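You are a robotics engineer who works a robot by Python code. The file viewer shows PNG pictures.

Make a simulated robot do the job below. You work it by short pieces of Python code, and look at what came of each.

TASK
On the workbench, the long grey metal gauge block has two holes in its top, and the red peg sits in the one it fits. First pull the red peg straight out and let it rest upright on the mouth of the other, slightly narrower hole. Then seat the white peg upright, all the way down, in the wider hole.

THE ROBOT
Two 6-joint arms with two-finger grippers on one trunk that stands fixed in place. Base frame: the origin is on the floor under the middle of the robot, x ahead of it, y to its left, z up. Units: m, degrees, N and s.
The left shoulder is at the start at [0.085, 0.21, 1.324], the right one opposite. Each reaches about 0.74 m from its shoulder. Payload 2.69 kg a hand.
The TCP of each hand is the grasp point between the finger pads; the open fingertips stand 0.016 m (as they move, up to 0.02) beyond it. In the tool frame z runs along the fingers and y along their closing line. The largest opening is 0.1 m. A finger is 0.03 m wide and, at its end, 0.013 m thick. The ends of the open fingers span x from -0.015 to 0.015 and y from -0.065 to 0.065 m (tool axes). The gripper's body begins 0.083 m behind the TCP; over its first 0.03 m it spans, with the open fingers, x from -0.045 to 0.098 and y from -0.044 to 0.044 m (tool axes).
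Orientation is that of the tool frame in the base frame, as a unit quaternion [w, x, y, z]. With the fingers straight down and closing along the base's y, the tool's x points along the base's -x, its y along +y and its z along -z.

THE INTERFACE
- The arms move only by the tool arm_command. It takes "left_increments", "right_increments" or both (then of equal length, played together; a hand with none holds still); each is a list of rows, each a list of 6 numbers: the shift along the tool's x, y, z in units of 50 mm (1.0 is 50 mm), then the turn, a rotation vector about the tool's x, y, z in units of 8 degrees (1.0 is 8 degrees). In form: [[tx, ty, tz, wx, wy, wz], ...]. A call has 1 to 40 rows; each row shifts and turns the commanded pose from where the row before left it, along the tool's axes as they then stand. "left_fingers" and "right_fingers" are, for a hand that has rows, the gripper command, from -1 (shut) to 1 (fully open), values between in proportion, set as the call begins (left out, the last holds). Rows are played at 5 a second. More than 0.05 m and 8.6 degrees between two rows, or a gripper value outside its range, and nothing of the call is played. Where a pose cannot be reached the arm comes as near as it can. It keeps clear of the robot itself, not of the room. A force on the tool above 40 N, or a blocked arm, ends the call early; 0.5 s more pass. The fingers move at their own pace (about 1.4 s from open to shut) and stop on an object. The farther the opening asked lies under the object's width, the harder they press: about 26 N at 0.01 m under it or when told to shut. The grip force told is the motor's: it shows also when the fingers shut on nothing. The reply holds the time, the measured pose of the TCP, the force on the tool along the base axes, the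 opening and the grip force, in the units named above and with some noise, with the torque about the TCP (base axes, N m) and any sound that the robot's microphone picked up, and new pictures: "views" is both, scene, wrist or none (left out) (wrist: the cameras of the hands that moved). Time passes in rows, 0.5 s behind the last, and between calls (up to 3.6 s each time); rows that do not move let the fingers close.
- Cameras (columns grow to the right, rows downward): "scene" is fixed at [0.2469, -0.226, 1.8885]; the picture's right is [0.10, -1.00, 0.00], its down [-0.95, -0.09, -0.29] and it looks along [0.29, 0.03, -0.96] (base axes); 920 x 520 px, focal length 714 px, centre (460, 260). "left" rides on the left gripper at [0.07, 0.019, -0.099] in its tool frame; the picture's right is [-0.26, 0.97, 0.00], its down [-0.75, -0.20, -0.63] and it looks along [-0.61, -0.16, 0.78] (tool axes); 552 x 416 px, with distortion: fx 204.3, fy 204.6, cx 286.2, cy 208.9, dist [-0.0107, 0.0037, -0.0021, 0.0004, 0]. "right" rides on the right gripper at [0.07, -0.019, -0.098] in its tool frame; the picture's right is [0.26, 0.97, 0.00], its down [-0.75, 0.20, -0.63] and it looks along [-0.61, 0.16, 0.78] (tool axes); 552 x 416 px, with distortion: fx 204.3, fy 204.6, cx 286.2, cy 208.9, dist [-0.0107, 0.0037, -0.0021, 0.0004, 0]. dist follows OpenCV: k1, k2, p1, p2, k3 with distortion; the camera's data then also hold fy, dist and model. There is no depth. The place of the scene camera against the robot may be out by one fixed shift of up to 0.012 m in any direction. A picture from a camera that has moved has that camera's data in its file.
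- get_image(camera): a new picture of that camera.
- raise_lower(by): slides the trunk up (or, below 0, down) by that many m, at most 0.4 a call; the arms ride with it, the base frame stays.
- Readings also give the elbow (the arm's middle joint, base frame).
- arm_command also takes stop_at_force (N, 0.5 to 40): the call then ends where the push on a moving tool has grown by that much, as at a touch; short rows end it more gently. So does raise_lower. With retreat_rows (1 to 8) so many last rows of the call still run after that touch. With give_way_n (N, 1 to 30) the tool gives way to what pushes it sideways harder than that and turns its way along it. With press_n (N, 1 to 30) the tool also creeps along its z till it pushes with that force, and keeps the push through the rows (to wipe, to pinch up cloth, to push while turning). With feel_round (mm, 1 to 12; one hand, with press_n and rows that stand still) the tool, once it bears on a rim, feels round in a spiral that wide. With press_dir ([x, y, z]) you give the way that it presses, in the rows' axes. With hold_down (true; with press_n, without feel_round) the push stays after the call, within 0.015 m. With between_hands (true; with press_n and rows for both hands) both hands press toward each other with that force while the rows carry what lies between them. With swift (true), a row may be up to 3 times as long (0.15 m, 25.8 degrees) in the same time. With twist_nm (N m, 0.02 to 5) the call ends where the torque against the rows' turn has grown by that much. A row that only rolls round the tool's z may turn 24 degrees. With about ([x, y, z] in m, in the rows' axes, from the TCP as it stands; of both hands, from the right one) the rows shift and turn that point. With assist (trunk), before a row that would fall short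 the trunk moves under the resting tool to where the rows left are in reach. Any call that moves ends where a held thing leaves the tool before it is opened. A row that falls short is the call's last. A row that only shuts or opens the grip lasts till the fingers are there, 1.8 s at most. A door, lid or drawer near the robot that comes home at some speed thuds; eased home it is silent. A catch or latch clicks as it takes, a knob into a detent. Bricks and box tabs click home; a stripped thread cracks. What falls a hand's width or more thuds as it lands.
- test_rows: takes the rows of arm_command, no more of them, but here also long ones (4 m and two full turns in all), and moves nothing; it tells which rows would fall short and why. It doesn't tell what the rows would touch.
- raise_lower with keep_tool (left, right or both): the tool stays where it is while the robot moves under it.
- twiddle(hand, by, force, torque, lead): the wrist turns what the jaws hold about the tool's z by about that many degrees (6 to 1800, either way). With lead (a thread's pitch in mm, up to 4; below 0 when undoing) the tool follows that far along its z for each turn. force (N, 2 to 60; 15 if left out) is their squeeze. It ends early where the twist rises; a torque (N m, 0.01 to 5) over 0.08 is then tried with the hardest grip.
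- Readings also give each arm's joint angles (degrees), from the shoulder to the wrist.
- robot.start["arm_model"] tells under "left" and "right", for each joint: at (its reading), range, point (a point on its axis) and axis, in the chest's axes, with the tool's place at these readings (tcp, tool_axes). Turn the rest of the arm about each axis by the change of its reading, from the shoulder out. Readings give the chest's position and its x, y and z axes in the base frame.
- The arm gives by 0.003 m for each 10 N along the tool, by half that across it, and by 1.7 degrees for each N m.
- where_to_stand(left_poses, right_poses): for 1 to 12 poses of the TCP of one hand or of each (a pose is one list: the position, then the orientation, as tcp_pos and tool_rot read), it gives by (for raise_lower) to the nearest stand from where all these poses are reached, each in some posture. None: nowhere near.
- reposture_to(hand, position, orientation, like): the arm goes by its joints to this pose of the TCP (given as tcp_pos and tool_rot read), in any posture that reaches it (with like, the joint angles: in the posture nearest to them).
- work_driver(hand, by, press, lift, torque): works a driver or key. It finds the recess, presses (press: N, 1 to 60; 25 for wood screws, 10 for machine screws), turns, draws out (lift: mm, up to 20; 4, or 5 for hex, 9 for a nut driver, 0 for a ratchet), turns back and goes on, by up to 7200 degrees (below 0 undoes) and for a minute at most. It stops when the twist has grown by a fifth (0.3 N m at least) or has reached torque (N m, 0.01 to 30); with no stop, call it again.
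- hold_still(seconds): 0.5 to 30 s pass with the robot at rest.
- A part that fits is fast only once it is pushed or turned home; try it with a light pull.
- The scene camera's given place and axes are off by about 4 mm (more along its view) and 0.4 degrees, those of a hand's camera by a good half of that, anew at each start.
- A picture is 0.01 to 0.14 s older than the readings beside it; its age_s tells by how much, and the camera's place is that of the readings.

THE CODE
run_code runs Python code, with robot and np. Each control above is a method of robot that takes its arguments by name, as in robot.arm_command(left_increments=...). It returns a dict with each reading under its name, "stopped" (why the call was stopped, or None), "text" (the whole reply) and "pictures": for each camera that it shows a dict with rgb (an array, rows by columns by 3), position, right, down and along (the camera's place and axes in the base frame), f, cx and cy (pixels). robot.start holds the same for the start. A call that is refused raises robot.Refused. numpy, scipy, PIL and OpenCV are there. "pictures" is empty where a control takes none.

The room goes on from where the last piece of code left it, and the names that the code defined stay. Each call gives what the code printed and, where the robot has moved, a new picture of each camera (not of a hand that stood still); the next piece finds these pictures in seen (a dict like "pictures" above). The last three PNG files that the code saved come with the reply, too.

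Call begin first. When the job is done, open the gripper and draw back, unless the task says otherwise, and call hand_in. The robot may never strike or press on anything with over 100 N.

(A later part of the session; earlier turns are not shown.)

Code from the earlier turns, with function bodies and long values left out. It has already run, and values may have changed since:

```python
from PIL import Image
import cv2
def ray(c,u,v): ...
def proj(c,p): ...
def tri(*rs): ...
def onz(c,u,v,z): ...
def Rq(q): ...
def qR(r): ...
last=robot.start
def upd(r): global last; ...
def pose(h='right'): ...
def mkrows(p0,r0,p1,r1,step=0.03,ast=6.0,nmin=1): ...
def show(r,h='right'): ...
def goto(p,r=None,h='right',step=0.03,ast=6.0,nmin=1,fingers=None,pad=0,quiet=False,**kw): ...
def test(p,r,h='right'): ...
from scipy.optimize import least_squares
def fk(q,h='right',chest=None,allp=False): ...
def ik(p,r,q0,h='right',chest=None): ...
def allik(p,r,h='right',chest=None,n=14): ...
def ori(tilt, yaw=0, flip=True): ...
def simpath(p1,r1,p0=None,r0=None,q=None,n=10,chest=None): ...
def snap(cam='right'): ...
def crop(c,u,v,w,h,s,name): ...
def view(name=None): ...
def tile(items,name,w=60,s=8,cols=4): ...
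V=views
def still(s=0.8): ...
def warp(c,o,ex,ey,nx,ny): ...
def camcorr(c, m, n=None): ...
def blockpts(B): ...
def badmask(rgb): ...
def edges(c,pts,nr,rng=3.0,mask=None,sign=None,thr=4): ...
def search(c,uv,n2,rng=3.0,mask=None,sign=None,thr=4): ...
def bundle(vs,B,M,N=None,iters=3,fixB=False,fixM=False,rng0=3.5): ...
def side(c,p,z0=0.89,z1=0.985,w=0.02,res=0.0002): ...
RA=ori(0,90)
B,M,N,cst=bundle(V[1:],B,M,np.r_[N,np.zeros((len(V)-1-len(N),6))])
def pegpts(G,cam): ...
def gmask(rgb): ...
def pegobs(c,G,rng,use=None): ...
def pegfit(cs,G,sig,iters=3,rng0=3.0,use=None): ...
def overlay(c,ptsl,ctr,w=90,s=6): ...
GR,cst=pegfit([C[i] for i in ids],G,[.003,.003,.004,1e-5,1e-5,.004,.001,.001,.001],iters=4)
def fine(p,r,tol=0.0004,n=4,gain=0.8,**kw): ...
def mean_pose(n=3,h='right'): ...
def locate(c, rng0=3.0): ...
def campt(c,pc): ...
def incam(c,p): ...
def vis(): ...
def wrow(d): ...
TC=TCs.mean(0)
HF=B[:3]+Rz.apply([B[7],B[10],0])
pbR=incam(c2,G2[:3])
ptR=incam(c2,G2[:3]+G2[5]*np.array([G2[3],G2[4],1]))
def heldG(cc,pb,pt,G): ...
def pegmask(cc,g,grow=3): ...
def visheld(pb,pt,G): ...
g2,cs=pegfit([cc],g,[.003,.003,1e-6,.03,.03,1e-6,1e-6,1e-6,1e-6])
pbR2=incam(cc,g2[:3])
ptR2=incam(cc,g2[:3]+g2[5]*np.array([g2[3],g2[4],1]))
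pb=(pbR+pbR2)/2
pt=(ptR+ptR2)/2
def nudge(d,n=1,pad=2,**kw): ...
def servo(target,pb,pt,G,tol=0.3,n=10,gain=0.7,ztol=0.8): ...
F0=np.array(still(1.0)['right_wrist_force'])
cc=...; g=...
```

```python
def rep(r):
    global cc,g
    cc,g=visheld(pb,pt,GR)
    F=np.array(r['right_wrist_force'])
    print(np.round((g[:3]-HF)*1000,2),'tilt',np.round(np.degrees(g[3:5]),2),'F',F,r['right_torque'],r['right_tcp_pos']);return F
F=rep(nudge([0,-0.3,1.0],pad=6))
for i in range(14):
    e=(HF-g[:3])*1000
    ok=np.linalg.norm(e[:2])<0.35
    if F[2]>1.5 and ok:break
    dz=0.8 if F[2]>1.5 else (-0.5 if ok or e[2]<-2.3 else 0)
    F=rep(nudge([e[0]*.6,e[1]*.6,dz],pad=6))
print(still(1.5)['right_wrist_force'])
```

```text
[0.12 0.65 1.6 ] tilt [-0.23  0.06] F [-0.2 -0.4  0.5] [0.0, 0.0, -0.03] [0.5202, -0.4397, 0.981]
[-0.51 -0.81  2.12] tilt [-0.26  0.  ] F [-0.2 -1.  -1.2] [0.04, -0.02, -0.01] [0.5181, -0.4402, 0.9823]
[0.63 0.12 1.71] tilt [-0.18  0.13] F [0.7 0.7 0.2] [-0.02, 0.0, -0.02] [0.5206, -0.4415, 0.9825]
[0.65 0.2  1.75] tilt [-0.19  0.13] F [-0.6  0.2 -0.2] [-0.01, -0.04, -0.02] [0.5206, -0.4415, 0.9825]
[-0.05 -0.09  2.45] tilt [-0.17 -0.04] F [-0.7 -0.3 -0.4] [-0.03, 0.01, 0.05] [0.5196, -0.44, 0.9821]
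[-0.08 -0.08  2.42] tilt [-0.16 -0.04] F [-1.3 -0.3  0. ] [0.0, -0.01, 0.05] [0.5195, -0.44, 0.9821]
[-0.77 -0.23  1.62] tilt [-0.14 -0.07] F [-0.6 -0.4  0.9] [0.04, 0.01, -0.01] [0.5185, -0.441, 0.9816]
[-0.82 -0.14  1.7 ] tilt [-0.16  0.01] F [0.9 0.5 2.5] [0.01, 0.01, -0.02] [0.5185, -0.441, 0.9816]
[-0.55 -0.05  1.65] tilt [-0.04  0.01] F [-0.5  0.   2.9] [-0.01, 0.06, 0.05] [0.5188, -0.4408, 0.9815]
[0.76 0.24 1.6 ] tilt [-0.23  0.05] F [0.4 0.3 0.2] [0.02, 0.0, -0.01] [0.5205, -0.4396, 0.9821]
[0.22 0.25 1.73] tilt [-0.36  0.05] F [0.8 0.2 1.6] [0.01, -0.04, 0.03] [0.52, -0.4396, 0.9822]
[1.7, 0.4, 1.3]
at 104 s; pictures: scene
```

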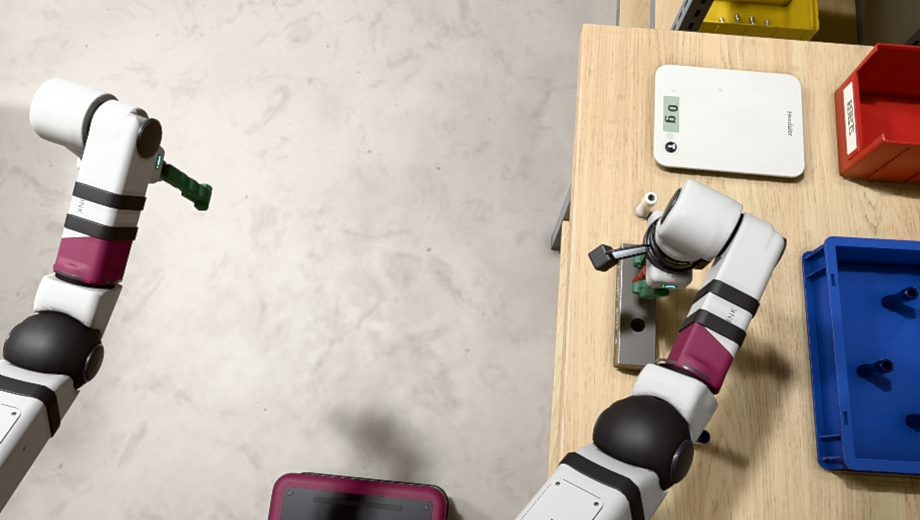

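```python
r=upd(robot.arm_command(right_increments=[[0]*6]*6,right_fingers=-0.55));show(r)
ca,_=visheld(pb,pt,GR)
r=upd(robot.arm_command(right_increments=[[0]*6]*6,right_fingers=0.0));show(r)
cb,g=visheld(pb,pt,GR)
gs=np.array(GR);gs[:3]=HF+[0,0,.0017];gs[3:5]=0
for c in (ca,cb):
    f,cs=pegfit([c],gs,[.003,.003,1e-6,.03,.03,1e-6,1e-6,1e-6,1e-6]);print((f[:3]-HF)*1000,np.degrees(f[3:5]),cs)
Image.fromarray(np.hstack([overlay(c,[(pegpts(gs,c['position'])[0],(0,255,255))],gs[:3]+[0,0,.03],w=110,s=6) for c in (ca,cb)])).save('a.png')
```

```text
t 105.1 stopped None pos [0.5189, -0.4398, 0.9808] rot [0.0, 0.709, 0.705, -0.001] F [-0.5, 0.4, -0.4] T [0.03, -0.02, -0.02] gap 0.0225 gf 0.1 J [46.3, 44.5, 0.0, 33.0, -145.8, 89.9, -113.5]
t 107.1 stopped None pos [0.5186, -0.4401, 0.9811] rot [0.0, 0.709, 0.705, -0.001] F [0.1, -0.9, 0.3] T [-0.02, 0.0, 0.01] gap 0.0502 gf 0.1 J [46.2, 44.5, 0.0, 33.2, -145.7, 90.0, -113.5]
[-0.0338  0.4655  1.7   ] [-0.6248  0.9693] 0.23594880396393797
[-0.068   0.1735  1.7   ] [ 0.7737 -0.8187] 0.2882007156188649
at 107 s; pictures: scene, right, a.png
```

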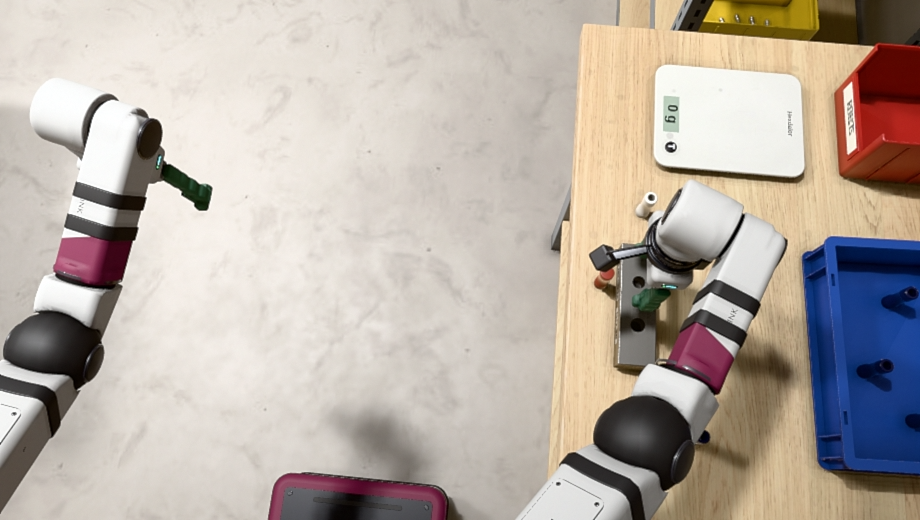

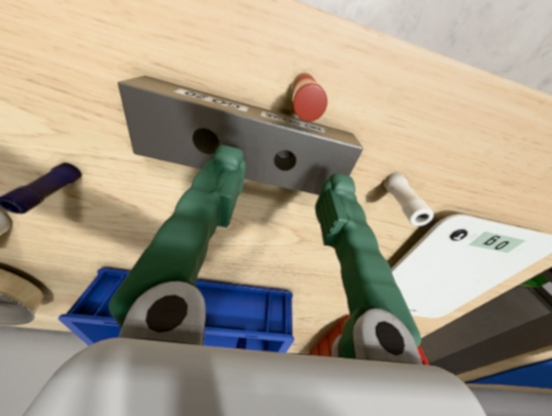

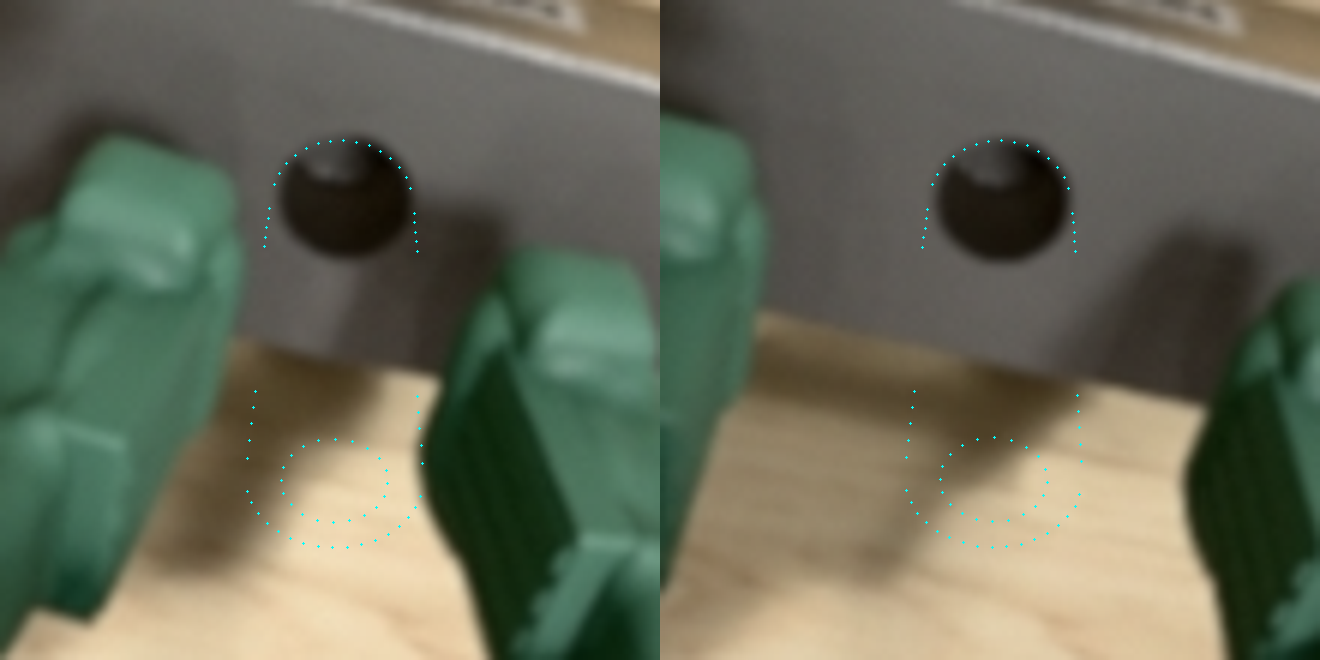

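```python
print(r['text'])
print(still(1.0)['text'])
crop(ca,260,50,110,110,7,'a.png')
p0,r0=pose()
goto(p0+[0,0,0.04],r0,step=0.01,pad=1);still();c=view()
goto([0.52,-0.385,1.02],RA,step=0.015,pad=1);still();c=view()
goto([0.52,-0.385,0.99],RA,step=0.01,pad=1);still();c=view('b.png')
print(len(V))
```

```text
time_s: 107.1
left_tcp_pos: [0.5629, 0.2129, 1.009]
left_tool_rot: [0.0, 0.001, 1.0, 0.001]
left_wrist_force: [0.6, -0.3, 0.2]
left_mean force: [-0.13, -0.15, -0.01]
left_torque: [-0.01, 0.03, 0.0]
left_finger_gap: 0.1
left_finger_force: 0.1
left_joint angles: [51.7, 6.0, 0.0, 60.7, 10.7, -110.0, 12.6]
left_elbow: [0.3239, 0.1984, 1.1589]
right_tcp_pos: [0.5186, -0.4401, 0.9811]
right_tool_rot: [0.0, 0.709, 0.705, -0.001]
right_wrist_force: [0.1, -0.9, 0.3]
right_mean force: [0.13, 0.19, 0.17]
right_torque: [-0.02, 0.0, 0.01]
right_finger_gap: 0.0502
right_finger_force: 0.1
right_joint angles: [46.2, 44.5, 0.0, 33.2, -145.7, 90.0, -113.5]
right_elbow: [0.2882, -0.3835, 1.2111]
right joints allow a turn about the tool's z of: [280.0, -50.0]
trunk travel left (down, up): [-0.875, 0.065]
chest position: [0.0004, -0.0002, 1.3155]
chest axes: [[1.0, 0.0, -0.0002], [0.0, 1.0, 0.0001], [0.0002, -0.0001, 1.0]]
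time_s: 108.1
left_tcp_pos: [0.5629, 0.2129, 1.009]
left_tool_rot: [0.0, 0.001, 1.0, 0.001]
left_wrist_force: [1.4, -0.7, 0.0]
left_mean force: [-0.19, 0.19, -0.14]
left_torque: [0.03, -0.03, 0.02]
left_finger_gap: 0.1
left_finger_force: 0.2
left_joint angles: [51.7, 6.0, 0.0, 60.7, 10.7, -110.0, 12.6]
left_elbow: [0.3239, 0.1984, 1.1589]
right_tcp_pos: [0.5186, -0.4402, 0.9812]
right_tool_rot: [0.0, 0.709, 0.705, -0.001]
right_wrist_force: [0.5, 0.7, -0.3]
right_mean force: [-0.18, 0.2, 0.01]
right_torque: [0.01, 0.01, -0.02]
right_finger_gap: 0.0502
right_finger_force: 0.1
right_joint angles: [46.2, 44.6, 0.0, 33.2, -145.7, 90.0, -113.5]
right_elbow: [0.2882, -0.3835, 1.2111]
trunk travel left (down, up): [-0.875, 0.065]
chest position: [0.0004, -0.0002, 1.3155]
chest axes: [[1.0, 0.0, -0.0002], [0.0, 1.0, 0.0001], [0.0002, -0.0001, 1.0]]
t 109.3 stopped None pos [0.5186, -0.4399, 1.0212] rot [0.001, 0.709, 0.705, -0.001] F [-0.1, -0.6, 0.7] T [0.01, 0.01, 0.04] gap 0.0502 gf 0.1 J [46.8, 46.9, 0.0, 40.3, -144.4, 97.3, -110.8]
t 111.7 stopped None pos [0.5209, -0.3834, 1.0213] rot [0.002, 0.706, 0.708, -0.002] F [-0.5, 0.2, -0.3] T [0.02, -0.03, 0.0] gap 0.0502 gf 0.0 J [43.5, 42.1, 0.0, 53.6, -145.2, 103.3, -101.7]
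t 114.0 stopped None pos [0.5187, -0.3861, 0.9891] rot [-0.001, 0.705, 0.71, 0.001] F [0.2, -0.8, 0.2] T [0.0, -0.01, -0.03] gap 0.0502 gf 0.0 J [42.0, 40.6, 0.0, 49.7, -145.8, 98.3, -103.4]
17
at 115 s; pictures: scene, right, a.png, b.png
```

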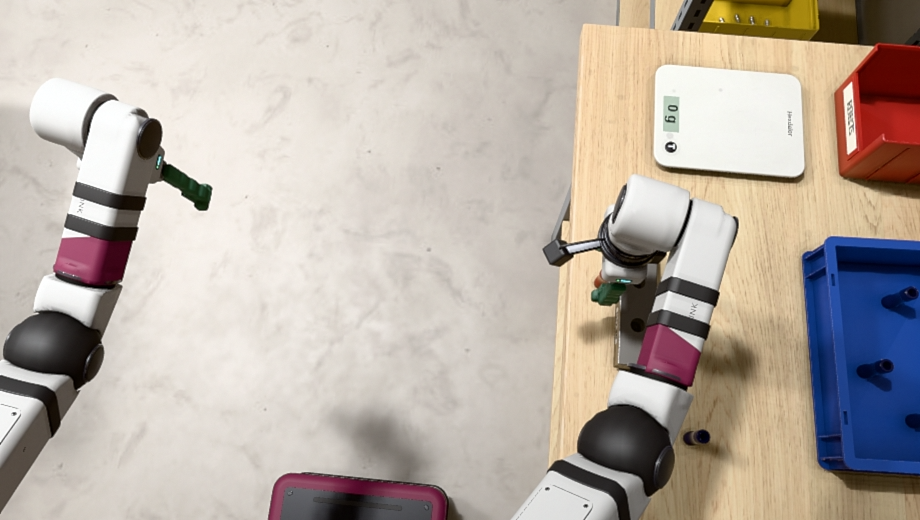

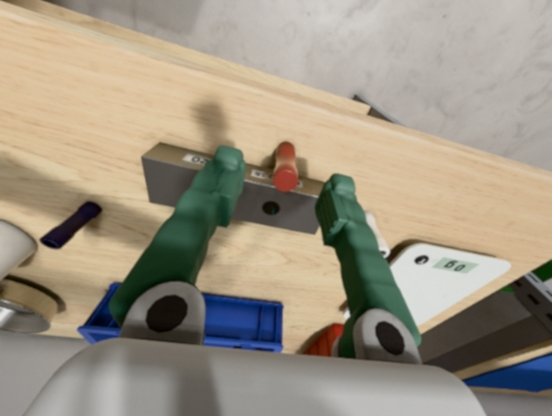

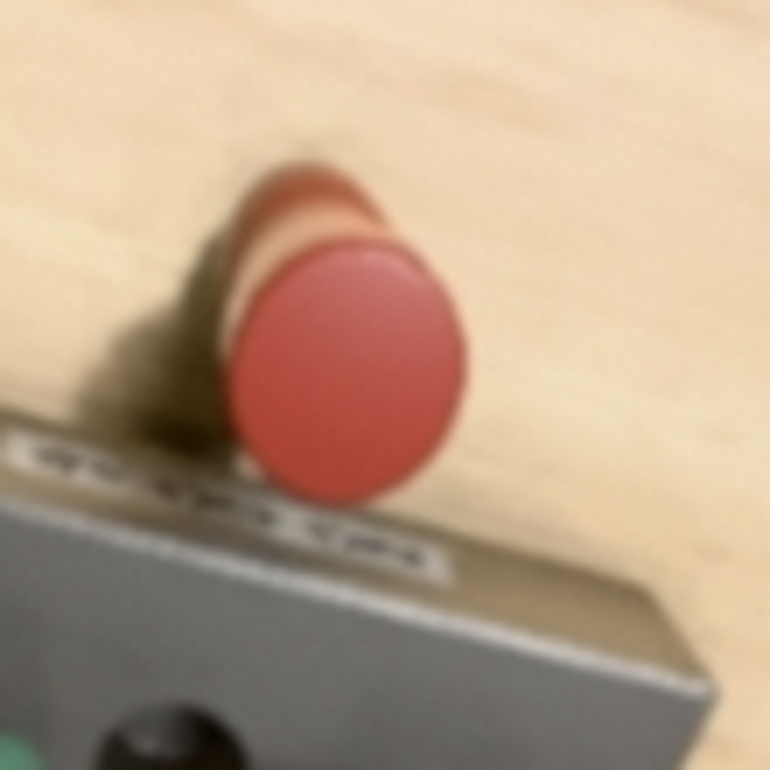

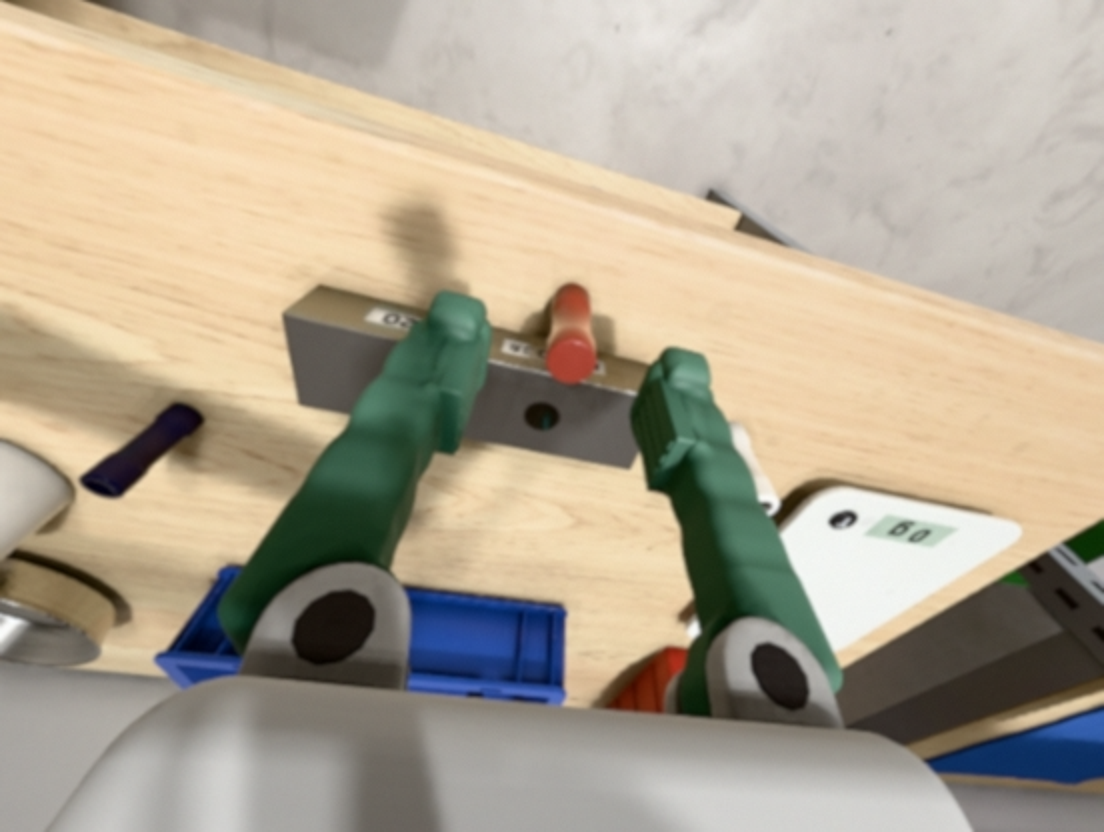

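```python
D=[ca,cb]+[locate(V[i])[0] for i in (14,15,16)]
def ringfit(cs,p,r,sig_r=1e-3,rng0=3,angs=np.linspace(0,360,36,endpoint=False),sign=None):
    x=np.r_[p,r];x0=x.copy();a=np.radians(angs);nr=np.c_[np.cos(a),np.sin(a),0*a]
    for it in range(4):
        obs=[edges(c,x[:3]+x[3]*nr,nr,rng0 if it==0 else 1.6,gmask(c['rgb']),sign) for c in cs]
        def f(x):
            out=[]
            for c,(e,n2,ok) in zip(cs,obs):
                r=((proj(c,x[:3]+x[3]*nr)-e)*n2).sum(1)[ok]/0.4;out.append(np.sign(r)*np.sqrt(np.log1p(r*r)))
            return np.concatenate(out+[(x-x0)/[.005,.005,.005,sig_r]])
        x=least_squares(f,x,x_scale=1e-3).x
    return x
p,e=tri(ray(ca,309.5,103),ray(D[4],285.3,179.5));print(p,e)
ft=ringfit(D,p,0.009);print(ft*1000)
ims=[warp(c,[ft[0]-.015,ft[1]+.015,ft[2]],[.00006,0,0],[0,-.00006,0],500,500) for c in (D[0],D[2],D[4])]
for im in ims:
    for a in np.radians(np.arange(0,360,15)):
        cv2.circle(im,(int(250+150*np.cos(a)),int(250+150*np.sin(a))),1,(0,255,255),-1)
Image.fromarray(np.hstack(ims)).save('a.png')
ims=[warp(c,[HF[0]-.02,HF[1]+.02,HF[2]],[.00008,0,0],[0,-.00008,0],500,500) for c in (cc,ca)]
for im in ims:
    for a in np.radians(np.arange(0,360,10)):
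        cv2.circle(im,(int(250+8.5/.08*np.cos(a)),int(250+8.5/.08*np.sin(a))),1,(0,255,255),-1)
Image.fromarray(np.hstack(ims)).save('b.png')
print('tcp before',campt(cc,TC)*1000,'after',campt(ca,TC)*1000)
```

```text
[ 0.5213 -0.3906  0.9587] [2.3221311718790046e-05, 2.3221311718808765e-05]
[ 521.1963 -391.1088  959.3804    9.3358]
tcp before [ 519.3244 -438.9127  981.9842] after [ 519.294  -439.4234  981.869 ]
at 115 s; pictures: a.png, b.png
```

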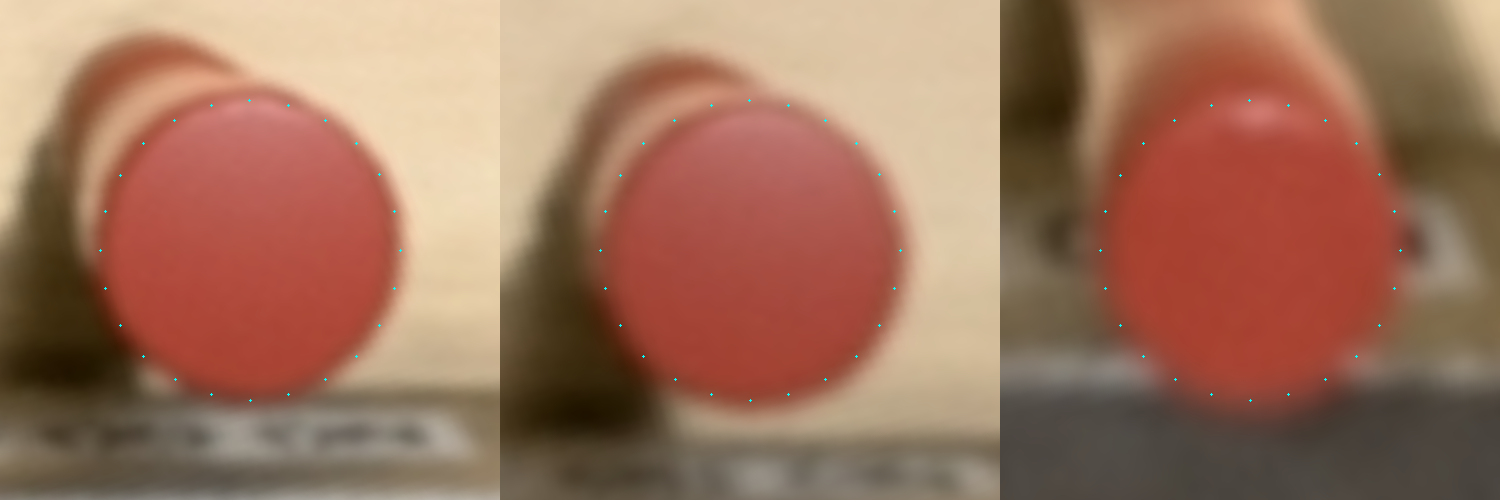

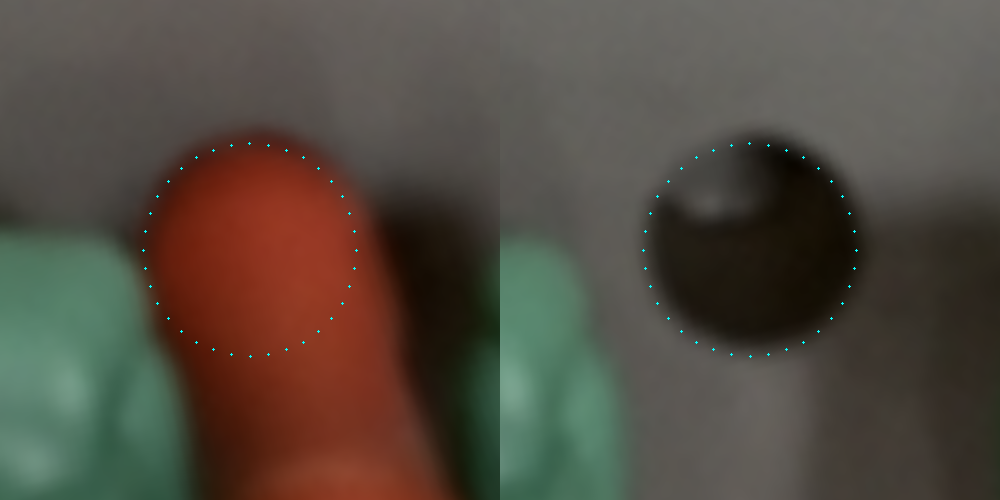

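```python
c=D[4]
for uv in ((50,26),(200,72),(300,100),(450,143)): print('edge',onz(c,*uv,0.90))
print('lower ledge',tri(ray(D[4],370,105.5),ray(camcorr(V[5],M),303,86)))
for dz in (0,-0.1,-0.2):
  ch=np.array([0,0,1.3166+dz])
  for hd in (-60,-75,-90):
    print(dz,hd,'down',[np.round(q).astype(int).tolist() for q in allik([0.521,-0.389,0.93],ori(90,hd,False),chest=ch,n=12)])
```

```text
edge [ 0.3406 -0.3488  0.9   ]
edge [ 0.4416 -0.3489  0.9   ]
edge [ 0.5223 -0.3475  0.9   ]
edge [ 0.6708 -0.3455  0.9   ]
lower ledge (array([ 0.7492, -0.3859,  0.4908]), [0.005689804020704902, 0.005689804020704978])
0 -60 down [[27, 5, 0, 21, -103, -68, 138], [21, 3, 0, 58, 89, 65, -77]]
0 -75 down []
0 -90 down []
-0.1 -60 down [[17, 4, 0, 62, -91, -63, 103], [14, 6, 0, 92, 104, 66, -108]]
-0.1 -75 down [[29, 3, 0, 44, -88, -81, 109], [25, 4, 0, 77, 97, 82, -101]]
-0.1 -90 down [[41, 5, 0, 49, 98, 98, -89]]
-0.2 -60 down [[19, 4, 0, 83, -80, -66, 77], [17, 11, 0, 111, 116, 74, -129]]
-0.2 -75 down [[29, 4, 0, 68, -84, -82, 84], [26, 6, 0, 98, 102, 86, -123]]
-0.2 -90 down [[41, 5, 0, 47, -82, -97, 94], [37, 6, 0, 79, 95, 100, -116]]
at 115 s; pictures: none, as the robot has not moved
```

```python
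HD=-70
RU=ori(90,HD,True);RD=ori(90,HD,False);zt=RU.apply([0,0,1])
PK=np.array([0.5212,-0.3911,0.928])
for dz in (-0.15,-0.2,-0.25):
  ch=np.array([0,0,1.3166+dz])
  for nm,p,r,j7 in (('pick',PK,RD,90),('back',PK-zt*.1,RD,90),('backup',PK-zt*.1+[0,0,.12],RD,90),('up',PK+[0,0,.1],RU,-90),('hole',HF+[0,0,.03],RU,-90),('holeup',HF+[0,0,.08],RU,-90)):
    q,e=ik(p,r,[25,4,0,65,-86,-78,j7],chest=ch);print(dz,nm,np.round(q),round(e,3),fk(q,chest=ch,allp=True)[2][3])
print('ledge',tri(ray(D[4],370,105.5),ray(D[3],*proj(D[3],onz(D[4],370,105.5,0.86))[0])))
crop(D[3],150,40,300,150,5,'a.png');crop(D[4],150,40,300,150,5,'b.png');crop(V[5],260,0,120,200,5,'c.png')
```

```text
-0.15 pick [ 24.   3.   0.  63. -86. -75.  94.] 0.0 [ 0.2152 -0.2187  0.9144]
-0.15 back [  19.  -11.    0.   69. -100.  -80.   92.] 0.0 [ 0.1847 -0.1486  0.9076]
-0.15 backup [ 27. -13.   0.  88. -96. -80.  66.] 0.0 [ 0.2161 -0.1367  0.9259]
-0.15 up [  29.    5.    0.   81.  -80.  -79. -108.] 0.0 [ 0.2373 -0.2214  0.9275]
-0.15 hole [ 23.  11.   0.  71. -78. -73. -94.] 0.0 [ 0.2161 -0.2541  0.9184]
-0.15 holeup [  26.   12.    0.   79.  -74.  -76. -105.] 0.0 [ 0.2285 -0.2585  0.9264]
-0.2 pick [ 25.   4.   0.  73. -83. -76.  82.] 0.0 [ 0.2225 -0.2196  0.8684]
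-0.2 back [ 21. -12.   0.  79. -99. -79.  81.] 0.0 [ 0.1921 -0.1424  0.8623]
-0.2 backup [ 33. -12.   0.  92. -94. -82.  56.] 0.0 [ 0.2412 -0.1361  0.8918]
-0.2 up [  33.    6.    0.   86.  -76.  -81. -118.] 0.0 [ 0.258  -0.2244  0.8923]
-0.2 hole [  26.   12.    0.   79.  -74.  -76. -105.] 0.0 [ 0.2285 -0.2585  0.8764]
-0.2 holeup [  30.   14.    0.   85.  -70.  -79. -115.] 0.0 [ 0.247  -0.2638  0.8898]
-0.25 pick [ 29.   5.   0.  81. -80. -79.  72.] 0.0 [ 0.2374 -0.2214  0.8276]
-0.25 back [ 25. -13.   0.  86. -97. -79.  70.] 0.0 [ 0.2078 -0.1378  0.8211]
-0.25 backup [ 41. -10.   0.  95. -91. -85.  46.] 0.0 [ 0.2707 -0.1384  0.8644]
-0.25 up [  39.    8.    0.   90.  -73.  -85. -127.] 0.0 [ 0.2824 -0.2284  0.8636]
-0.25 hole [  30.   14.    0.   85.  -70.  -79. -115.] 0.0 [ 0.247  -0.2638  0.8398]
-0.25 holeup [  35.   16.    0.   90.  -66.  -83. -123.] 0.0 [ 0.2697 -0.2696  0.8594]
ledge (array([ 0.5976, -0.3405,  0.86  ]), [4.771944946594376e-15, 4.61069241019621e-15])
at 115 s; pictures: a.png, b.png, c.png
```

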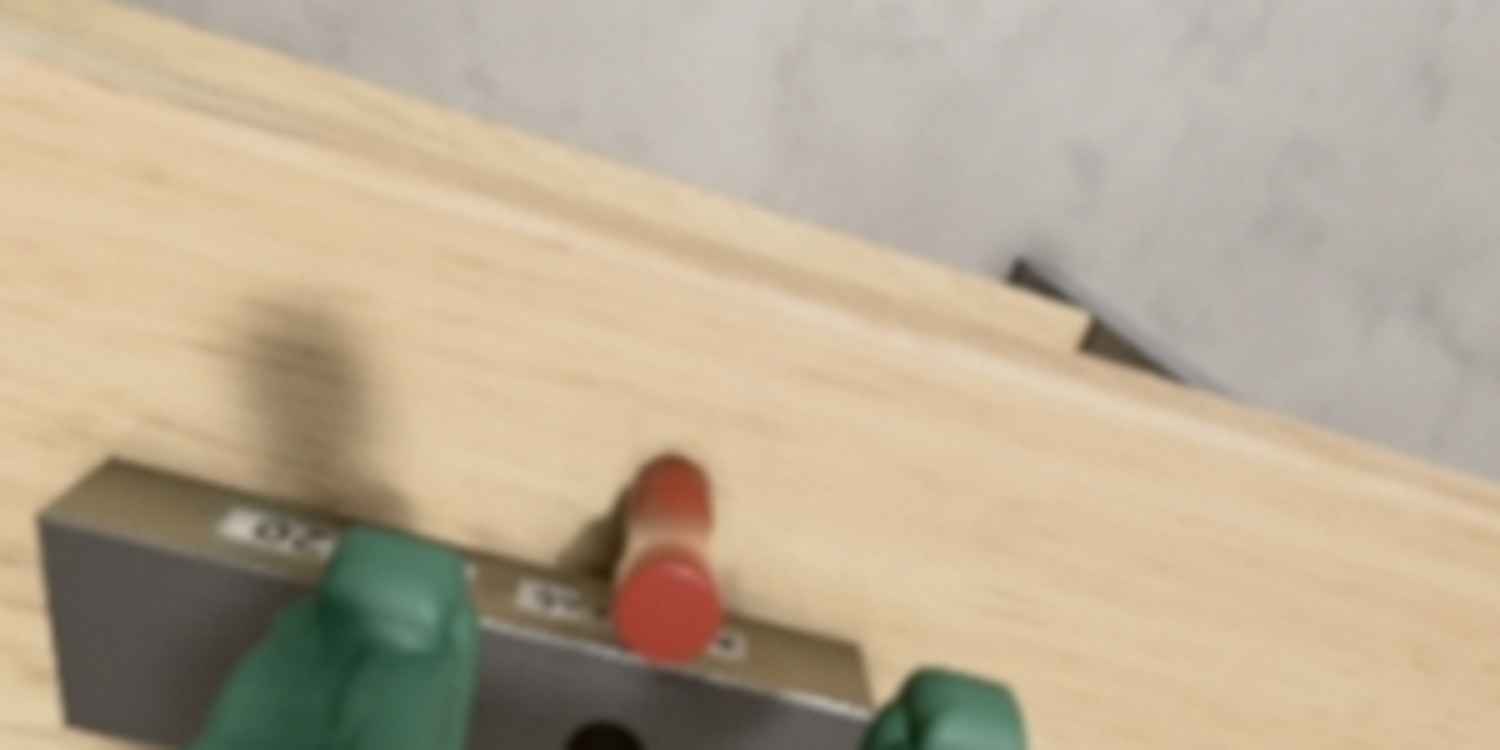

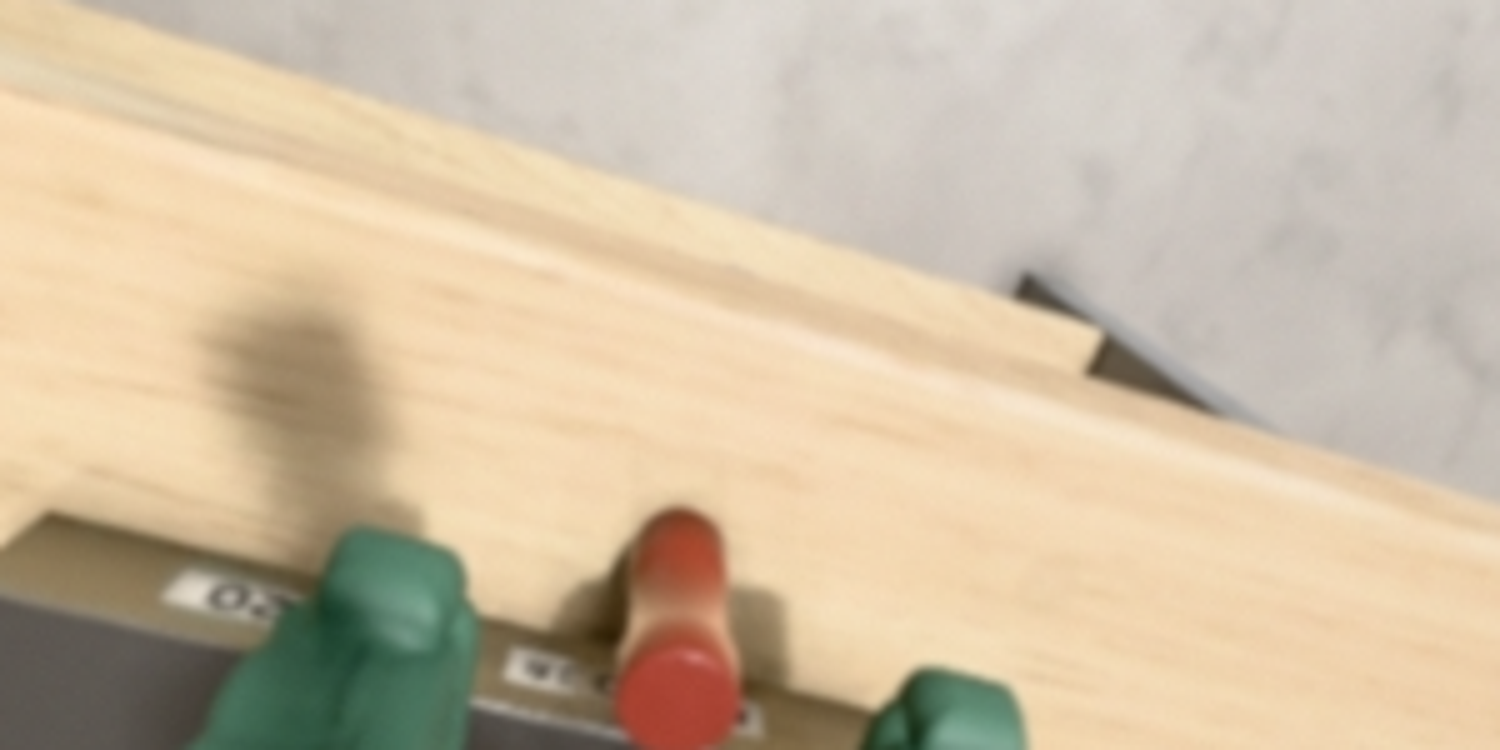

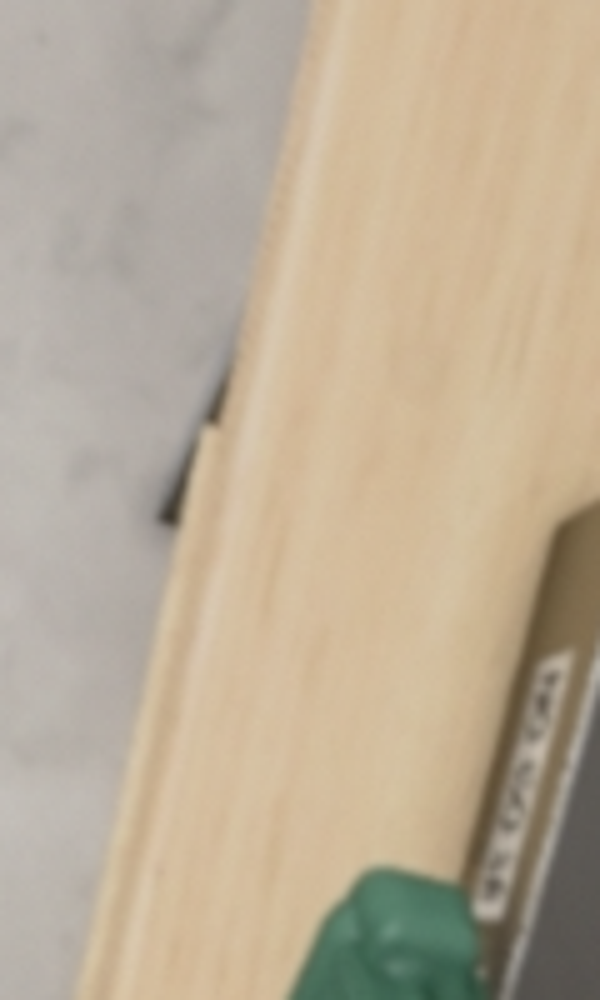

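```python
HD=-85
RU=ori(90,HD,True);RD=ori(90,HD,False);zt=RU.apply([0,0,1])
ch=np.array([0,0,1.3166-0.2])
for nm,p,r,j7 in (('pick',PK,RD,90),('back',PK-zt*.08,RD,90),('backup',PK-zt*.08+[0,0,.07],RD,90),('up',PK+[0,0,.1],RU,-90),('hole',HF+[0,0,.03],RU,-90),('holeup',HF+[0,0,.08],RU,-90)):
    q,e=ik(p,r,[25,4,0,65,-86,-78,j7],chest=ch);print(nm,np.round(q),round(e,3),fk(q,chest=ch,allp=True)[2][3])
goto([0.50,-0.36,1.08],RA,step=0.02,quiet=True)
pv=PK-zt*.08+[0,0,.07+.2]
qv,e=ik(pv,RU,[25,4,0,65,-86,-78,-90]);print(qv,e)
q0=np.array(last['right_joint angles'])
for s in np.linspace(0,1,11):
    p,r,pts=fk(q0+(qv-q0)*s,allp=True)
    print(round(s,2),p,r.apply([0,0,1]),'elbow',pts[3],'wrist',pts[5])
```

```text
pick [ 36.   5.   0.  55. -83. -92.  91.] 0.0 [ 0.2692 -0.2136  0.901 ]
back [ 38.  -5.   0.  52. -91. -99.  91.] 0.0 [ 0.2671 -0.163   0.9044]
backup [ 42.  -4.   0.  64. -91. -99.  77.] 0.0 [ 0.2809 -0.1638  0.9167]
up [  42.    7.    0.   69.  -81.  -95. -109.] 0.0 [ 0.2929 -0.2207  0.9236]
hole [ 36.  12.   0.  62. -77. -90. -97.] 0.0 [ 0.2714 -0.2484  0.9061]
holeup [  39.   13.    0.   68.  -76.  -92. -106.] 0.0 [ 0.2843 -0.2537  0.9192]
[  41.7038   -4.2981    0.       63.7366  -91.3252  -99.0403 -103.3811] 3.9487123002010495e-14
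0.0 [ 0.5006 -0.3617  1.08  ] [ 0.0073  0.0047 -1.    ] elbow [ 0.2762 -0.3897  1.2019] wrist [ 0.4991 -0.3627  1.285 ]
0.1 [ 0.5753 -0.3079  1.0807] [ 0.3447  0.1476 -0.9271] elbow [ 0.2832 -0.3708  1.1872] wrist [ 0.5047 -0.3382  1.2708]
0.2 [ 0.6375 -0.2541  1.1096] [ 0.6278  0.2881 -0.7231] elbow [ 0.2887 -0.3506  1.1736] wrist [ 0.5089 -0.3132  1.2579]
0.3 [ 0.6817 -0.2134  1.1593] [ 0.8297  0.3632 -0.4239] elbow [ 0.2928 -0.3293  1.1612] wrist [ 0.5116 -0.2879  1.2462]
0.4 [ 0.7058 -0.195   1.2176] [ 0.9403  0.3284 -0.0891] elbow [ 0.2955 -0.307   1.1502] wrist [ 0.5131 -0.2623  1.2359]
0.5 [ 0.7105 -0.2016  1.2701] [0.9624 0.1704 0.2114] elbow [ 0.2967 -0.284   1.1405] wrist [ 0.5132 -0.2367  1.2267]
0.6 [ 0.6978 -0.2289  1.3039] [ 0.9055 -0.0884  0.4151] elbow [ 0.2965 -0.2605  1.1323] wrist [ 0.5122 -0.2109  1.2187]
0.7 [ 0.6699 -0.2663  1.311 ] [ 0.7803 -0.397   0.4832] elbow [ 0.2948 -0.2365  1.1257] wrist [ 0.5099 -0.185   1.2119]
0.8 [ 0.6288 -0.3004  1.2905] [ 0.5963 -0.6895  0.4111] elbow [ 0.2916 -0.2123  1.1207] wrist [ 0.5065 -0.1591  1.2061]
0.9 [ 0.5762 -0.3183  1.2487] [ 0.3617 -0.9034  0.2303] elbow [ 0.2871 -0.188   1.1174] wrist [ 0.502  -0.1332  1.2015]
1.0 [ 0.5142 -0.3114  1.198 ] [ 0.0872 -0.9962  0.    ] elbow [ 0.2812 -0.1638  1.1157] wrist [ 0.4963 -0.1072  1.1979]
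at 116 s; pictures: scene, right
```

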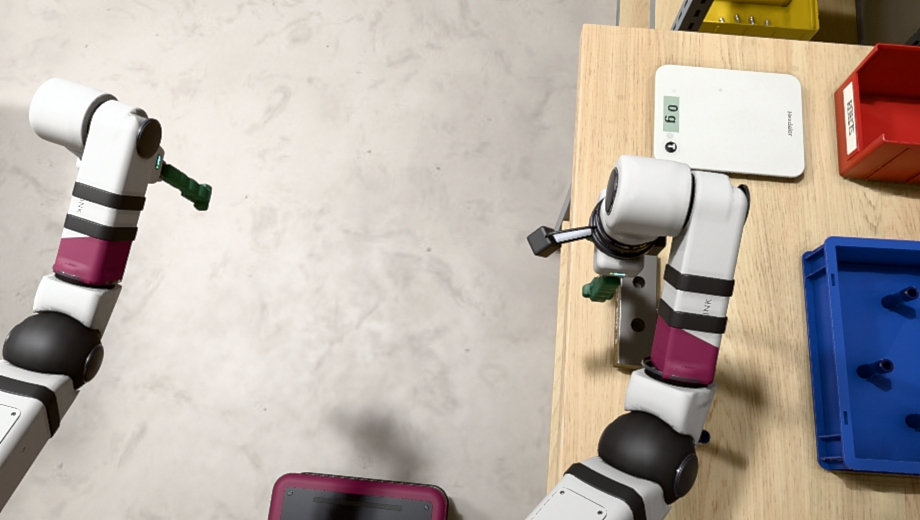

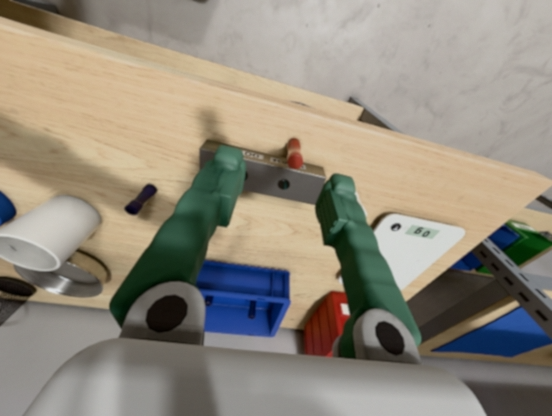

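```python
for s in (0.4,0.7,1.0):
    q=q0+(qv-q0)*s;p,r=fk(q)
    res=upd(robot.reposture_to(hand='right',position=p.tolist(),orientation=qR(r),like=q.tolist()));show(res)
print(res['right_elbow'])
```

```text
Traceback (most recent call last):
  File "code34", line 4, in <module>
    res=upd(robot.reposture_to(hand='right',position=p.tolist(),orientation=qR(r),like=q.tolist()));show(res)
            ~~~~~~~~~~~~~~~~~~^^^^^^^^^^^^^^^^^^^^^^^^^^^^^^^^^^^^^^^^^^^^^^^^^^^^^^^^^^^^^^^^^^^^
Refused: it found no way there; nothing moved
at 116 s; pictures: scene
```

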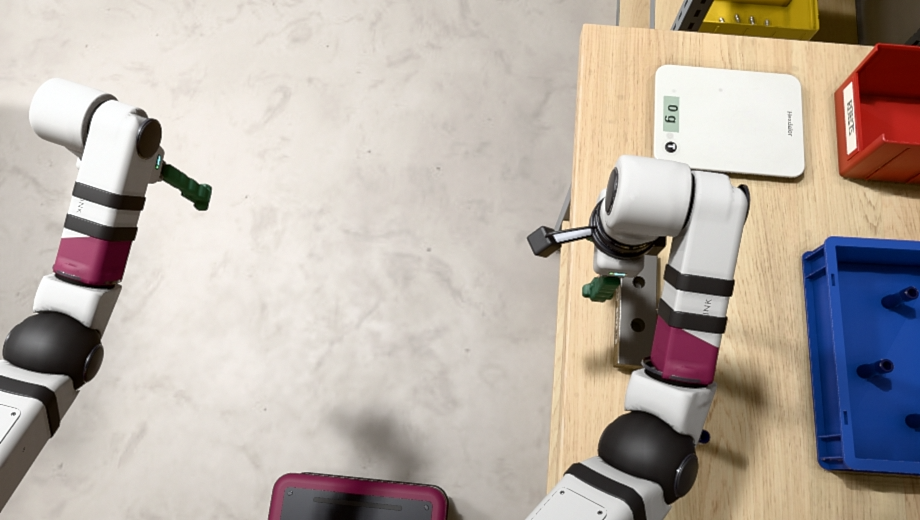

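```python
def tryrep(q):
    p,r=fk(q)
    try:
        res=upd(robot.reposture_to(hand='right',position=p.tolist(),orientation=qR(r),like=list(map(float,q))));show(res);return True
    except robot.Refused as e:
        print('refused',np.round(q),e);return False
if not tryrep(qv):
    for s in (0.8,0.7,0.3,0.2):
        if tryrep(q0+(qv-q0)*s):break
print(last['right_elbow'])
```

```text
refused [  42.   -4.    0.   64.  -91.  -99. -103.] it found no way there; nothing moved
refused [  42.    6.    0.   65. -101.  -56. -101.] it found no way there; nothing moved
refused [  42.   11.    0.   65. -106.  -35. -100.] it found no way there; nothing moved
t 118.3 stopped None pos [0.6816, -0.2135, 1.1595] rot [0.205, 0.586, 0.607, 0.497] F [0.5, -0.1, 0.0] T [-0.02, 0.0, 0.04] gap 0.0502 gf 0.1 J [42.7, 30.5, 0.0, 67.1, -124.6, 51.0, -95.9]
[0.2938, -0.3272, 1.1626]
at 118 s; pictures: scene, right
```

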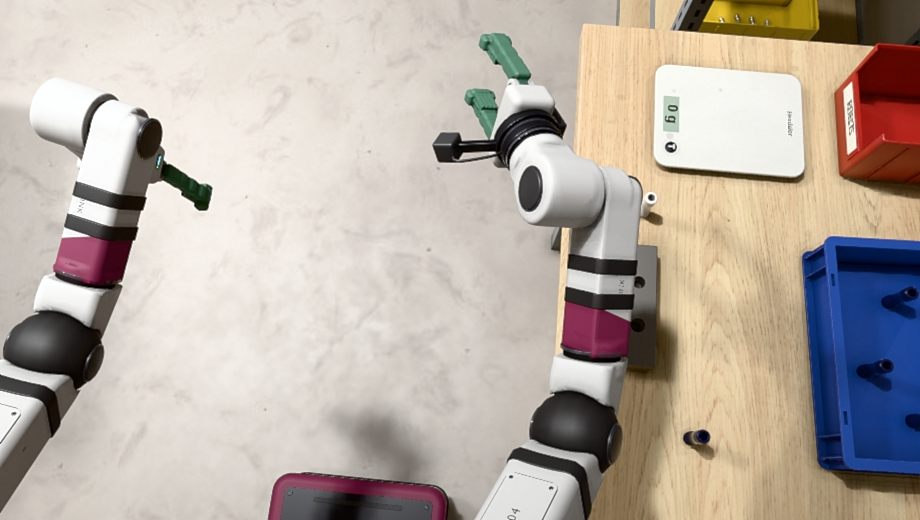

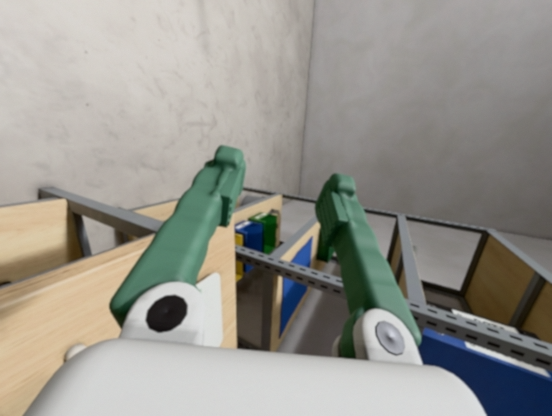

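```python
cur=0.3
for k in range(6):
    ok=False
    for s in (1.0,0.9,0.8,0.7,0.65,0.6,0.55,0.5,0.45,0.4):
        if s<=cur+1e-6:break
        if tryrep(q0+(qv-q0)*s): cur=s;ok=True;break
    if not ok or cur==1.0:break
print(cur,last['right_elbow'])
```

```text
t 121.7 stopped None pos [0.514, -0.3112, 1.1976] rot [0.478, 0.523, -0.474, 0.523] F [0.2, -0.8, 0.2] T [-0.04, -0.01, 0.01] gap 0.0502 gf 0.0 J [41.6, -4.3, 0.0, 64.1, -91.5, -98.8, -103.7]
1.0 [0.2801, -0.1651, 1.1147]
at 122 s; pictures: scene, right
```

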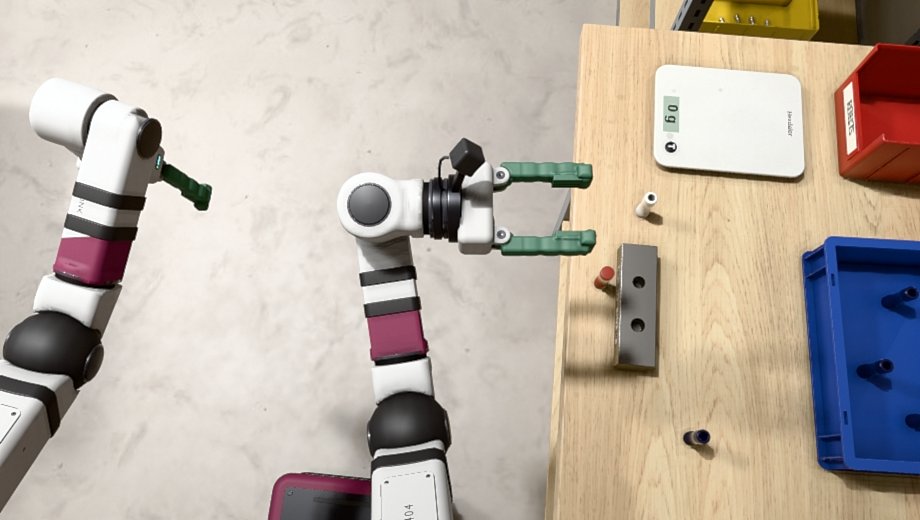

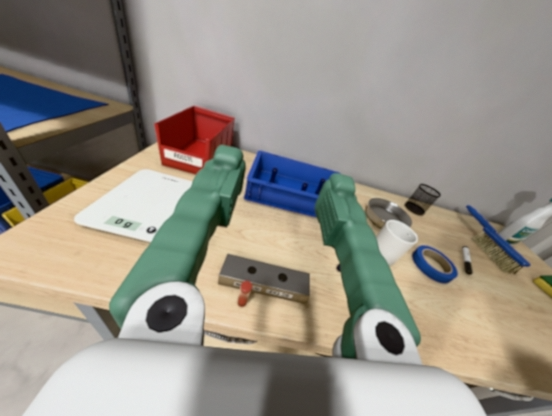

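```python
r=upd(robot.raise_lower(by=-0.2));show(r);print(r['left_tcp_pos'],r['chest position'])
still();c=view('a.png')
goto(PK-zt*.045+[0,0,0.035],RU,step=0.01,pad=2,fingers=0.3);still();c=view('b.png');print(len(V))
```

```text
t 124.7 stopped None pos [0.5153, -0.3118, 0.9995] rot [0.478, 0.522, -0.476, 0.522] F [-0.2, 0.4, -0.3] T [-0.01, 0.0, 0.0] gap 0.0502 gf 0.0 J [41.5, -4.4, 0.0, 63.2, -91.4, -98.8, -102.8]
[0.5615, 0.2116, 0.8098] [-0.001, -0.0003, 1.1192]
t 127.5 stopped None pos [0.517, -0.3472, 0.9617] rot [0.477, 0.521, -0.48, 0.521] F [-0.1, -0.1, -0.6] T [-0.02, -0.01, -0.02] gap 0.065 gf 0.0 J [38.2, -0.4, 0.0, 60.0, -87.4, -96.4, -96.1]
19
at 129 s; pictures: scene, right, left, a.png, b.png
```

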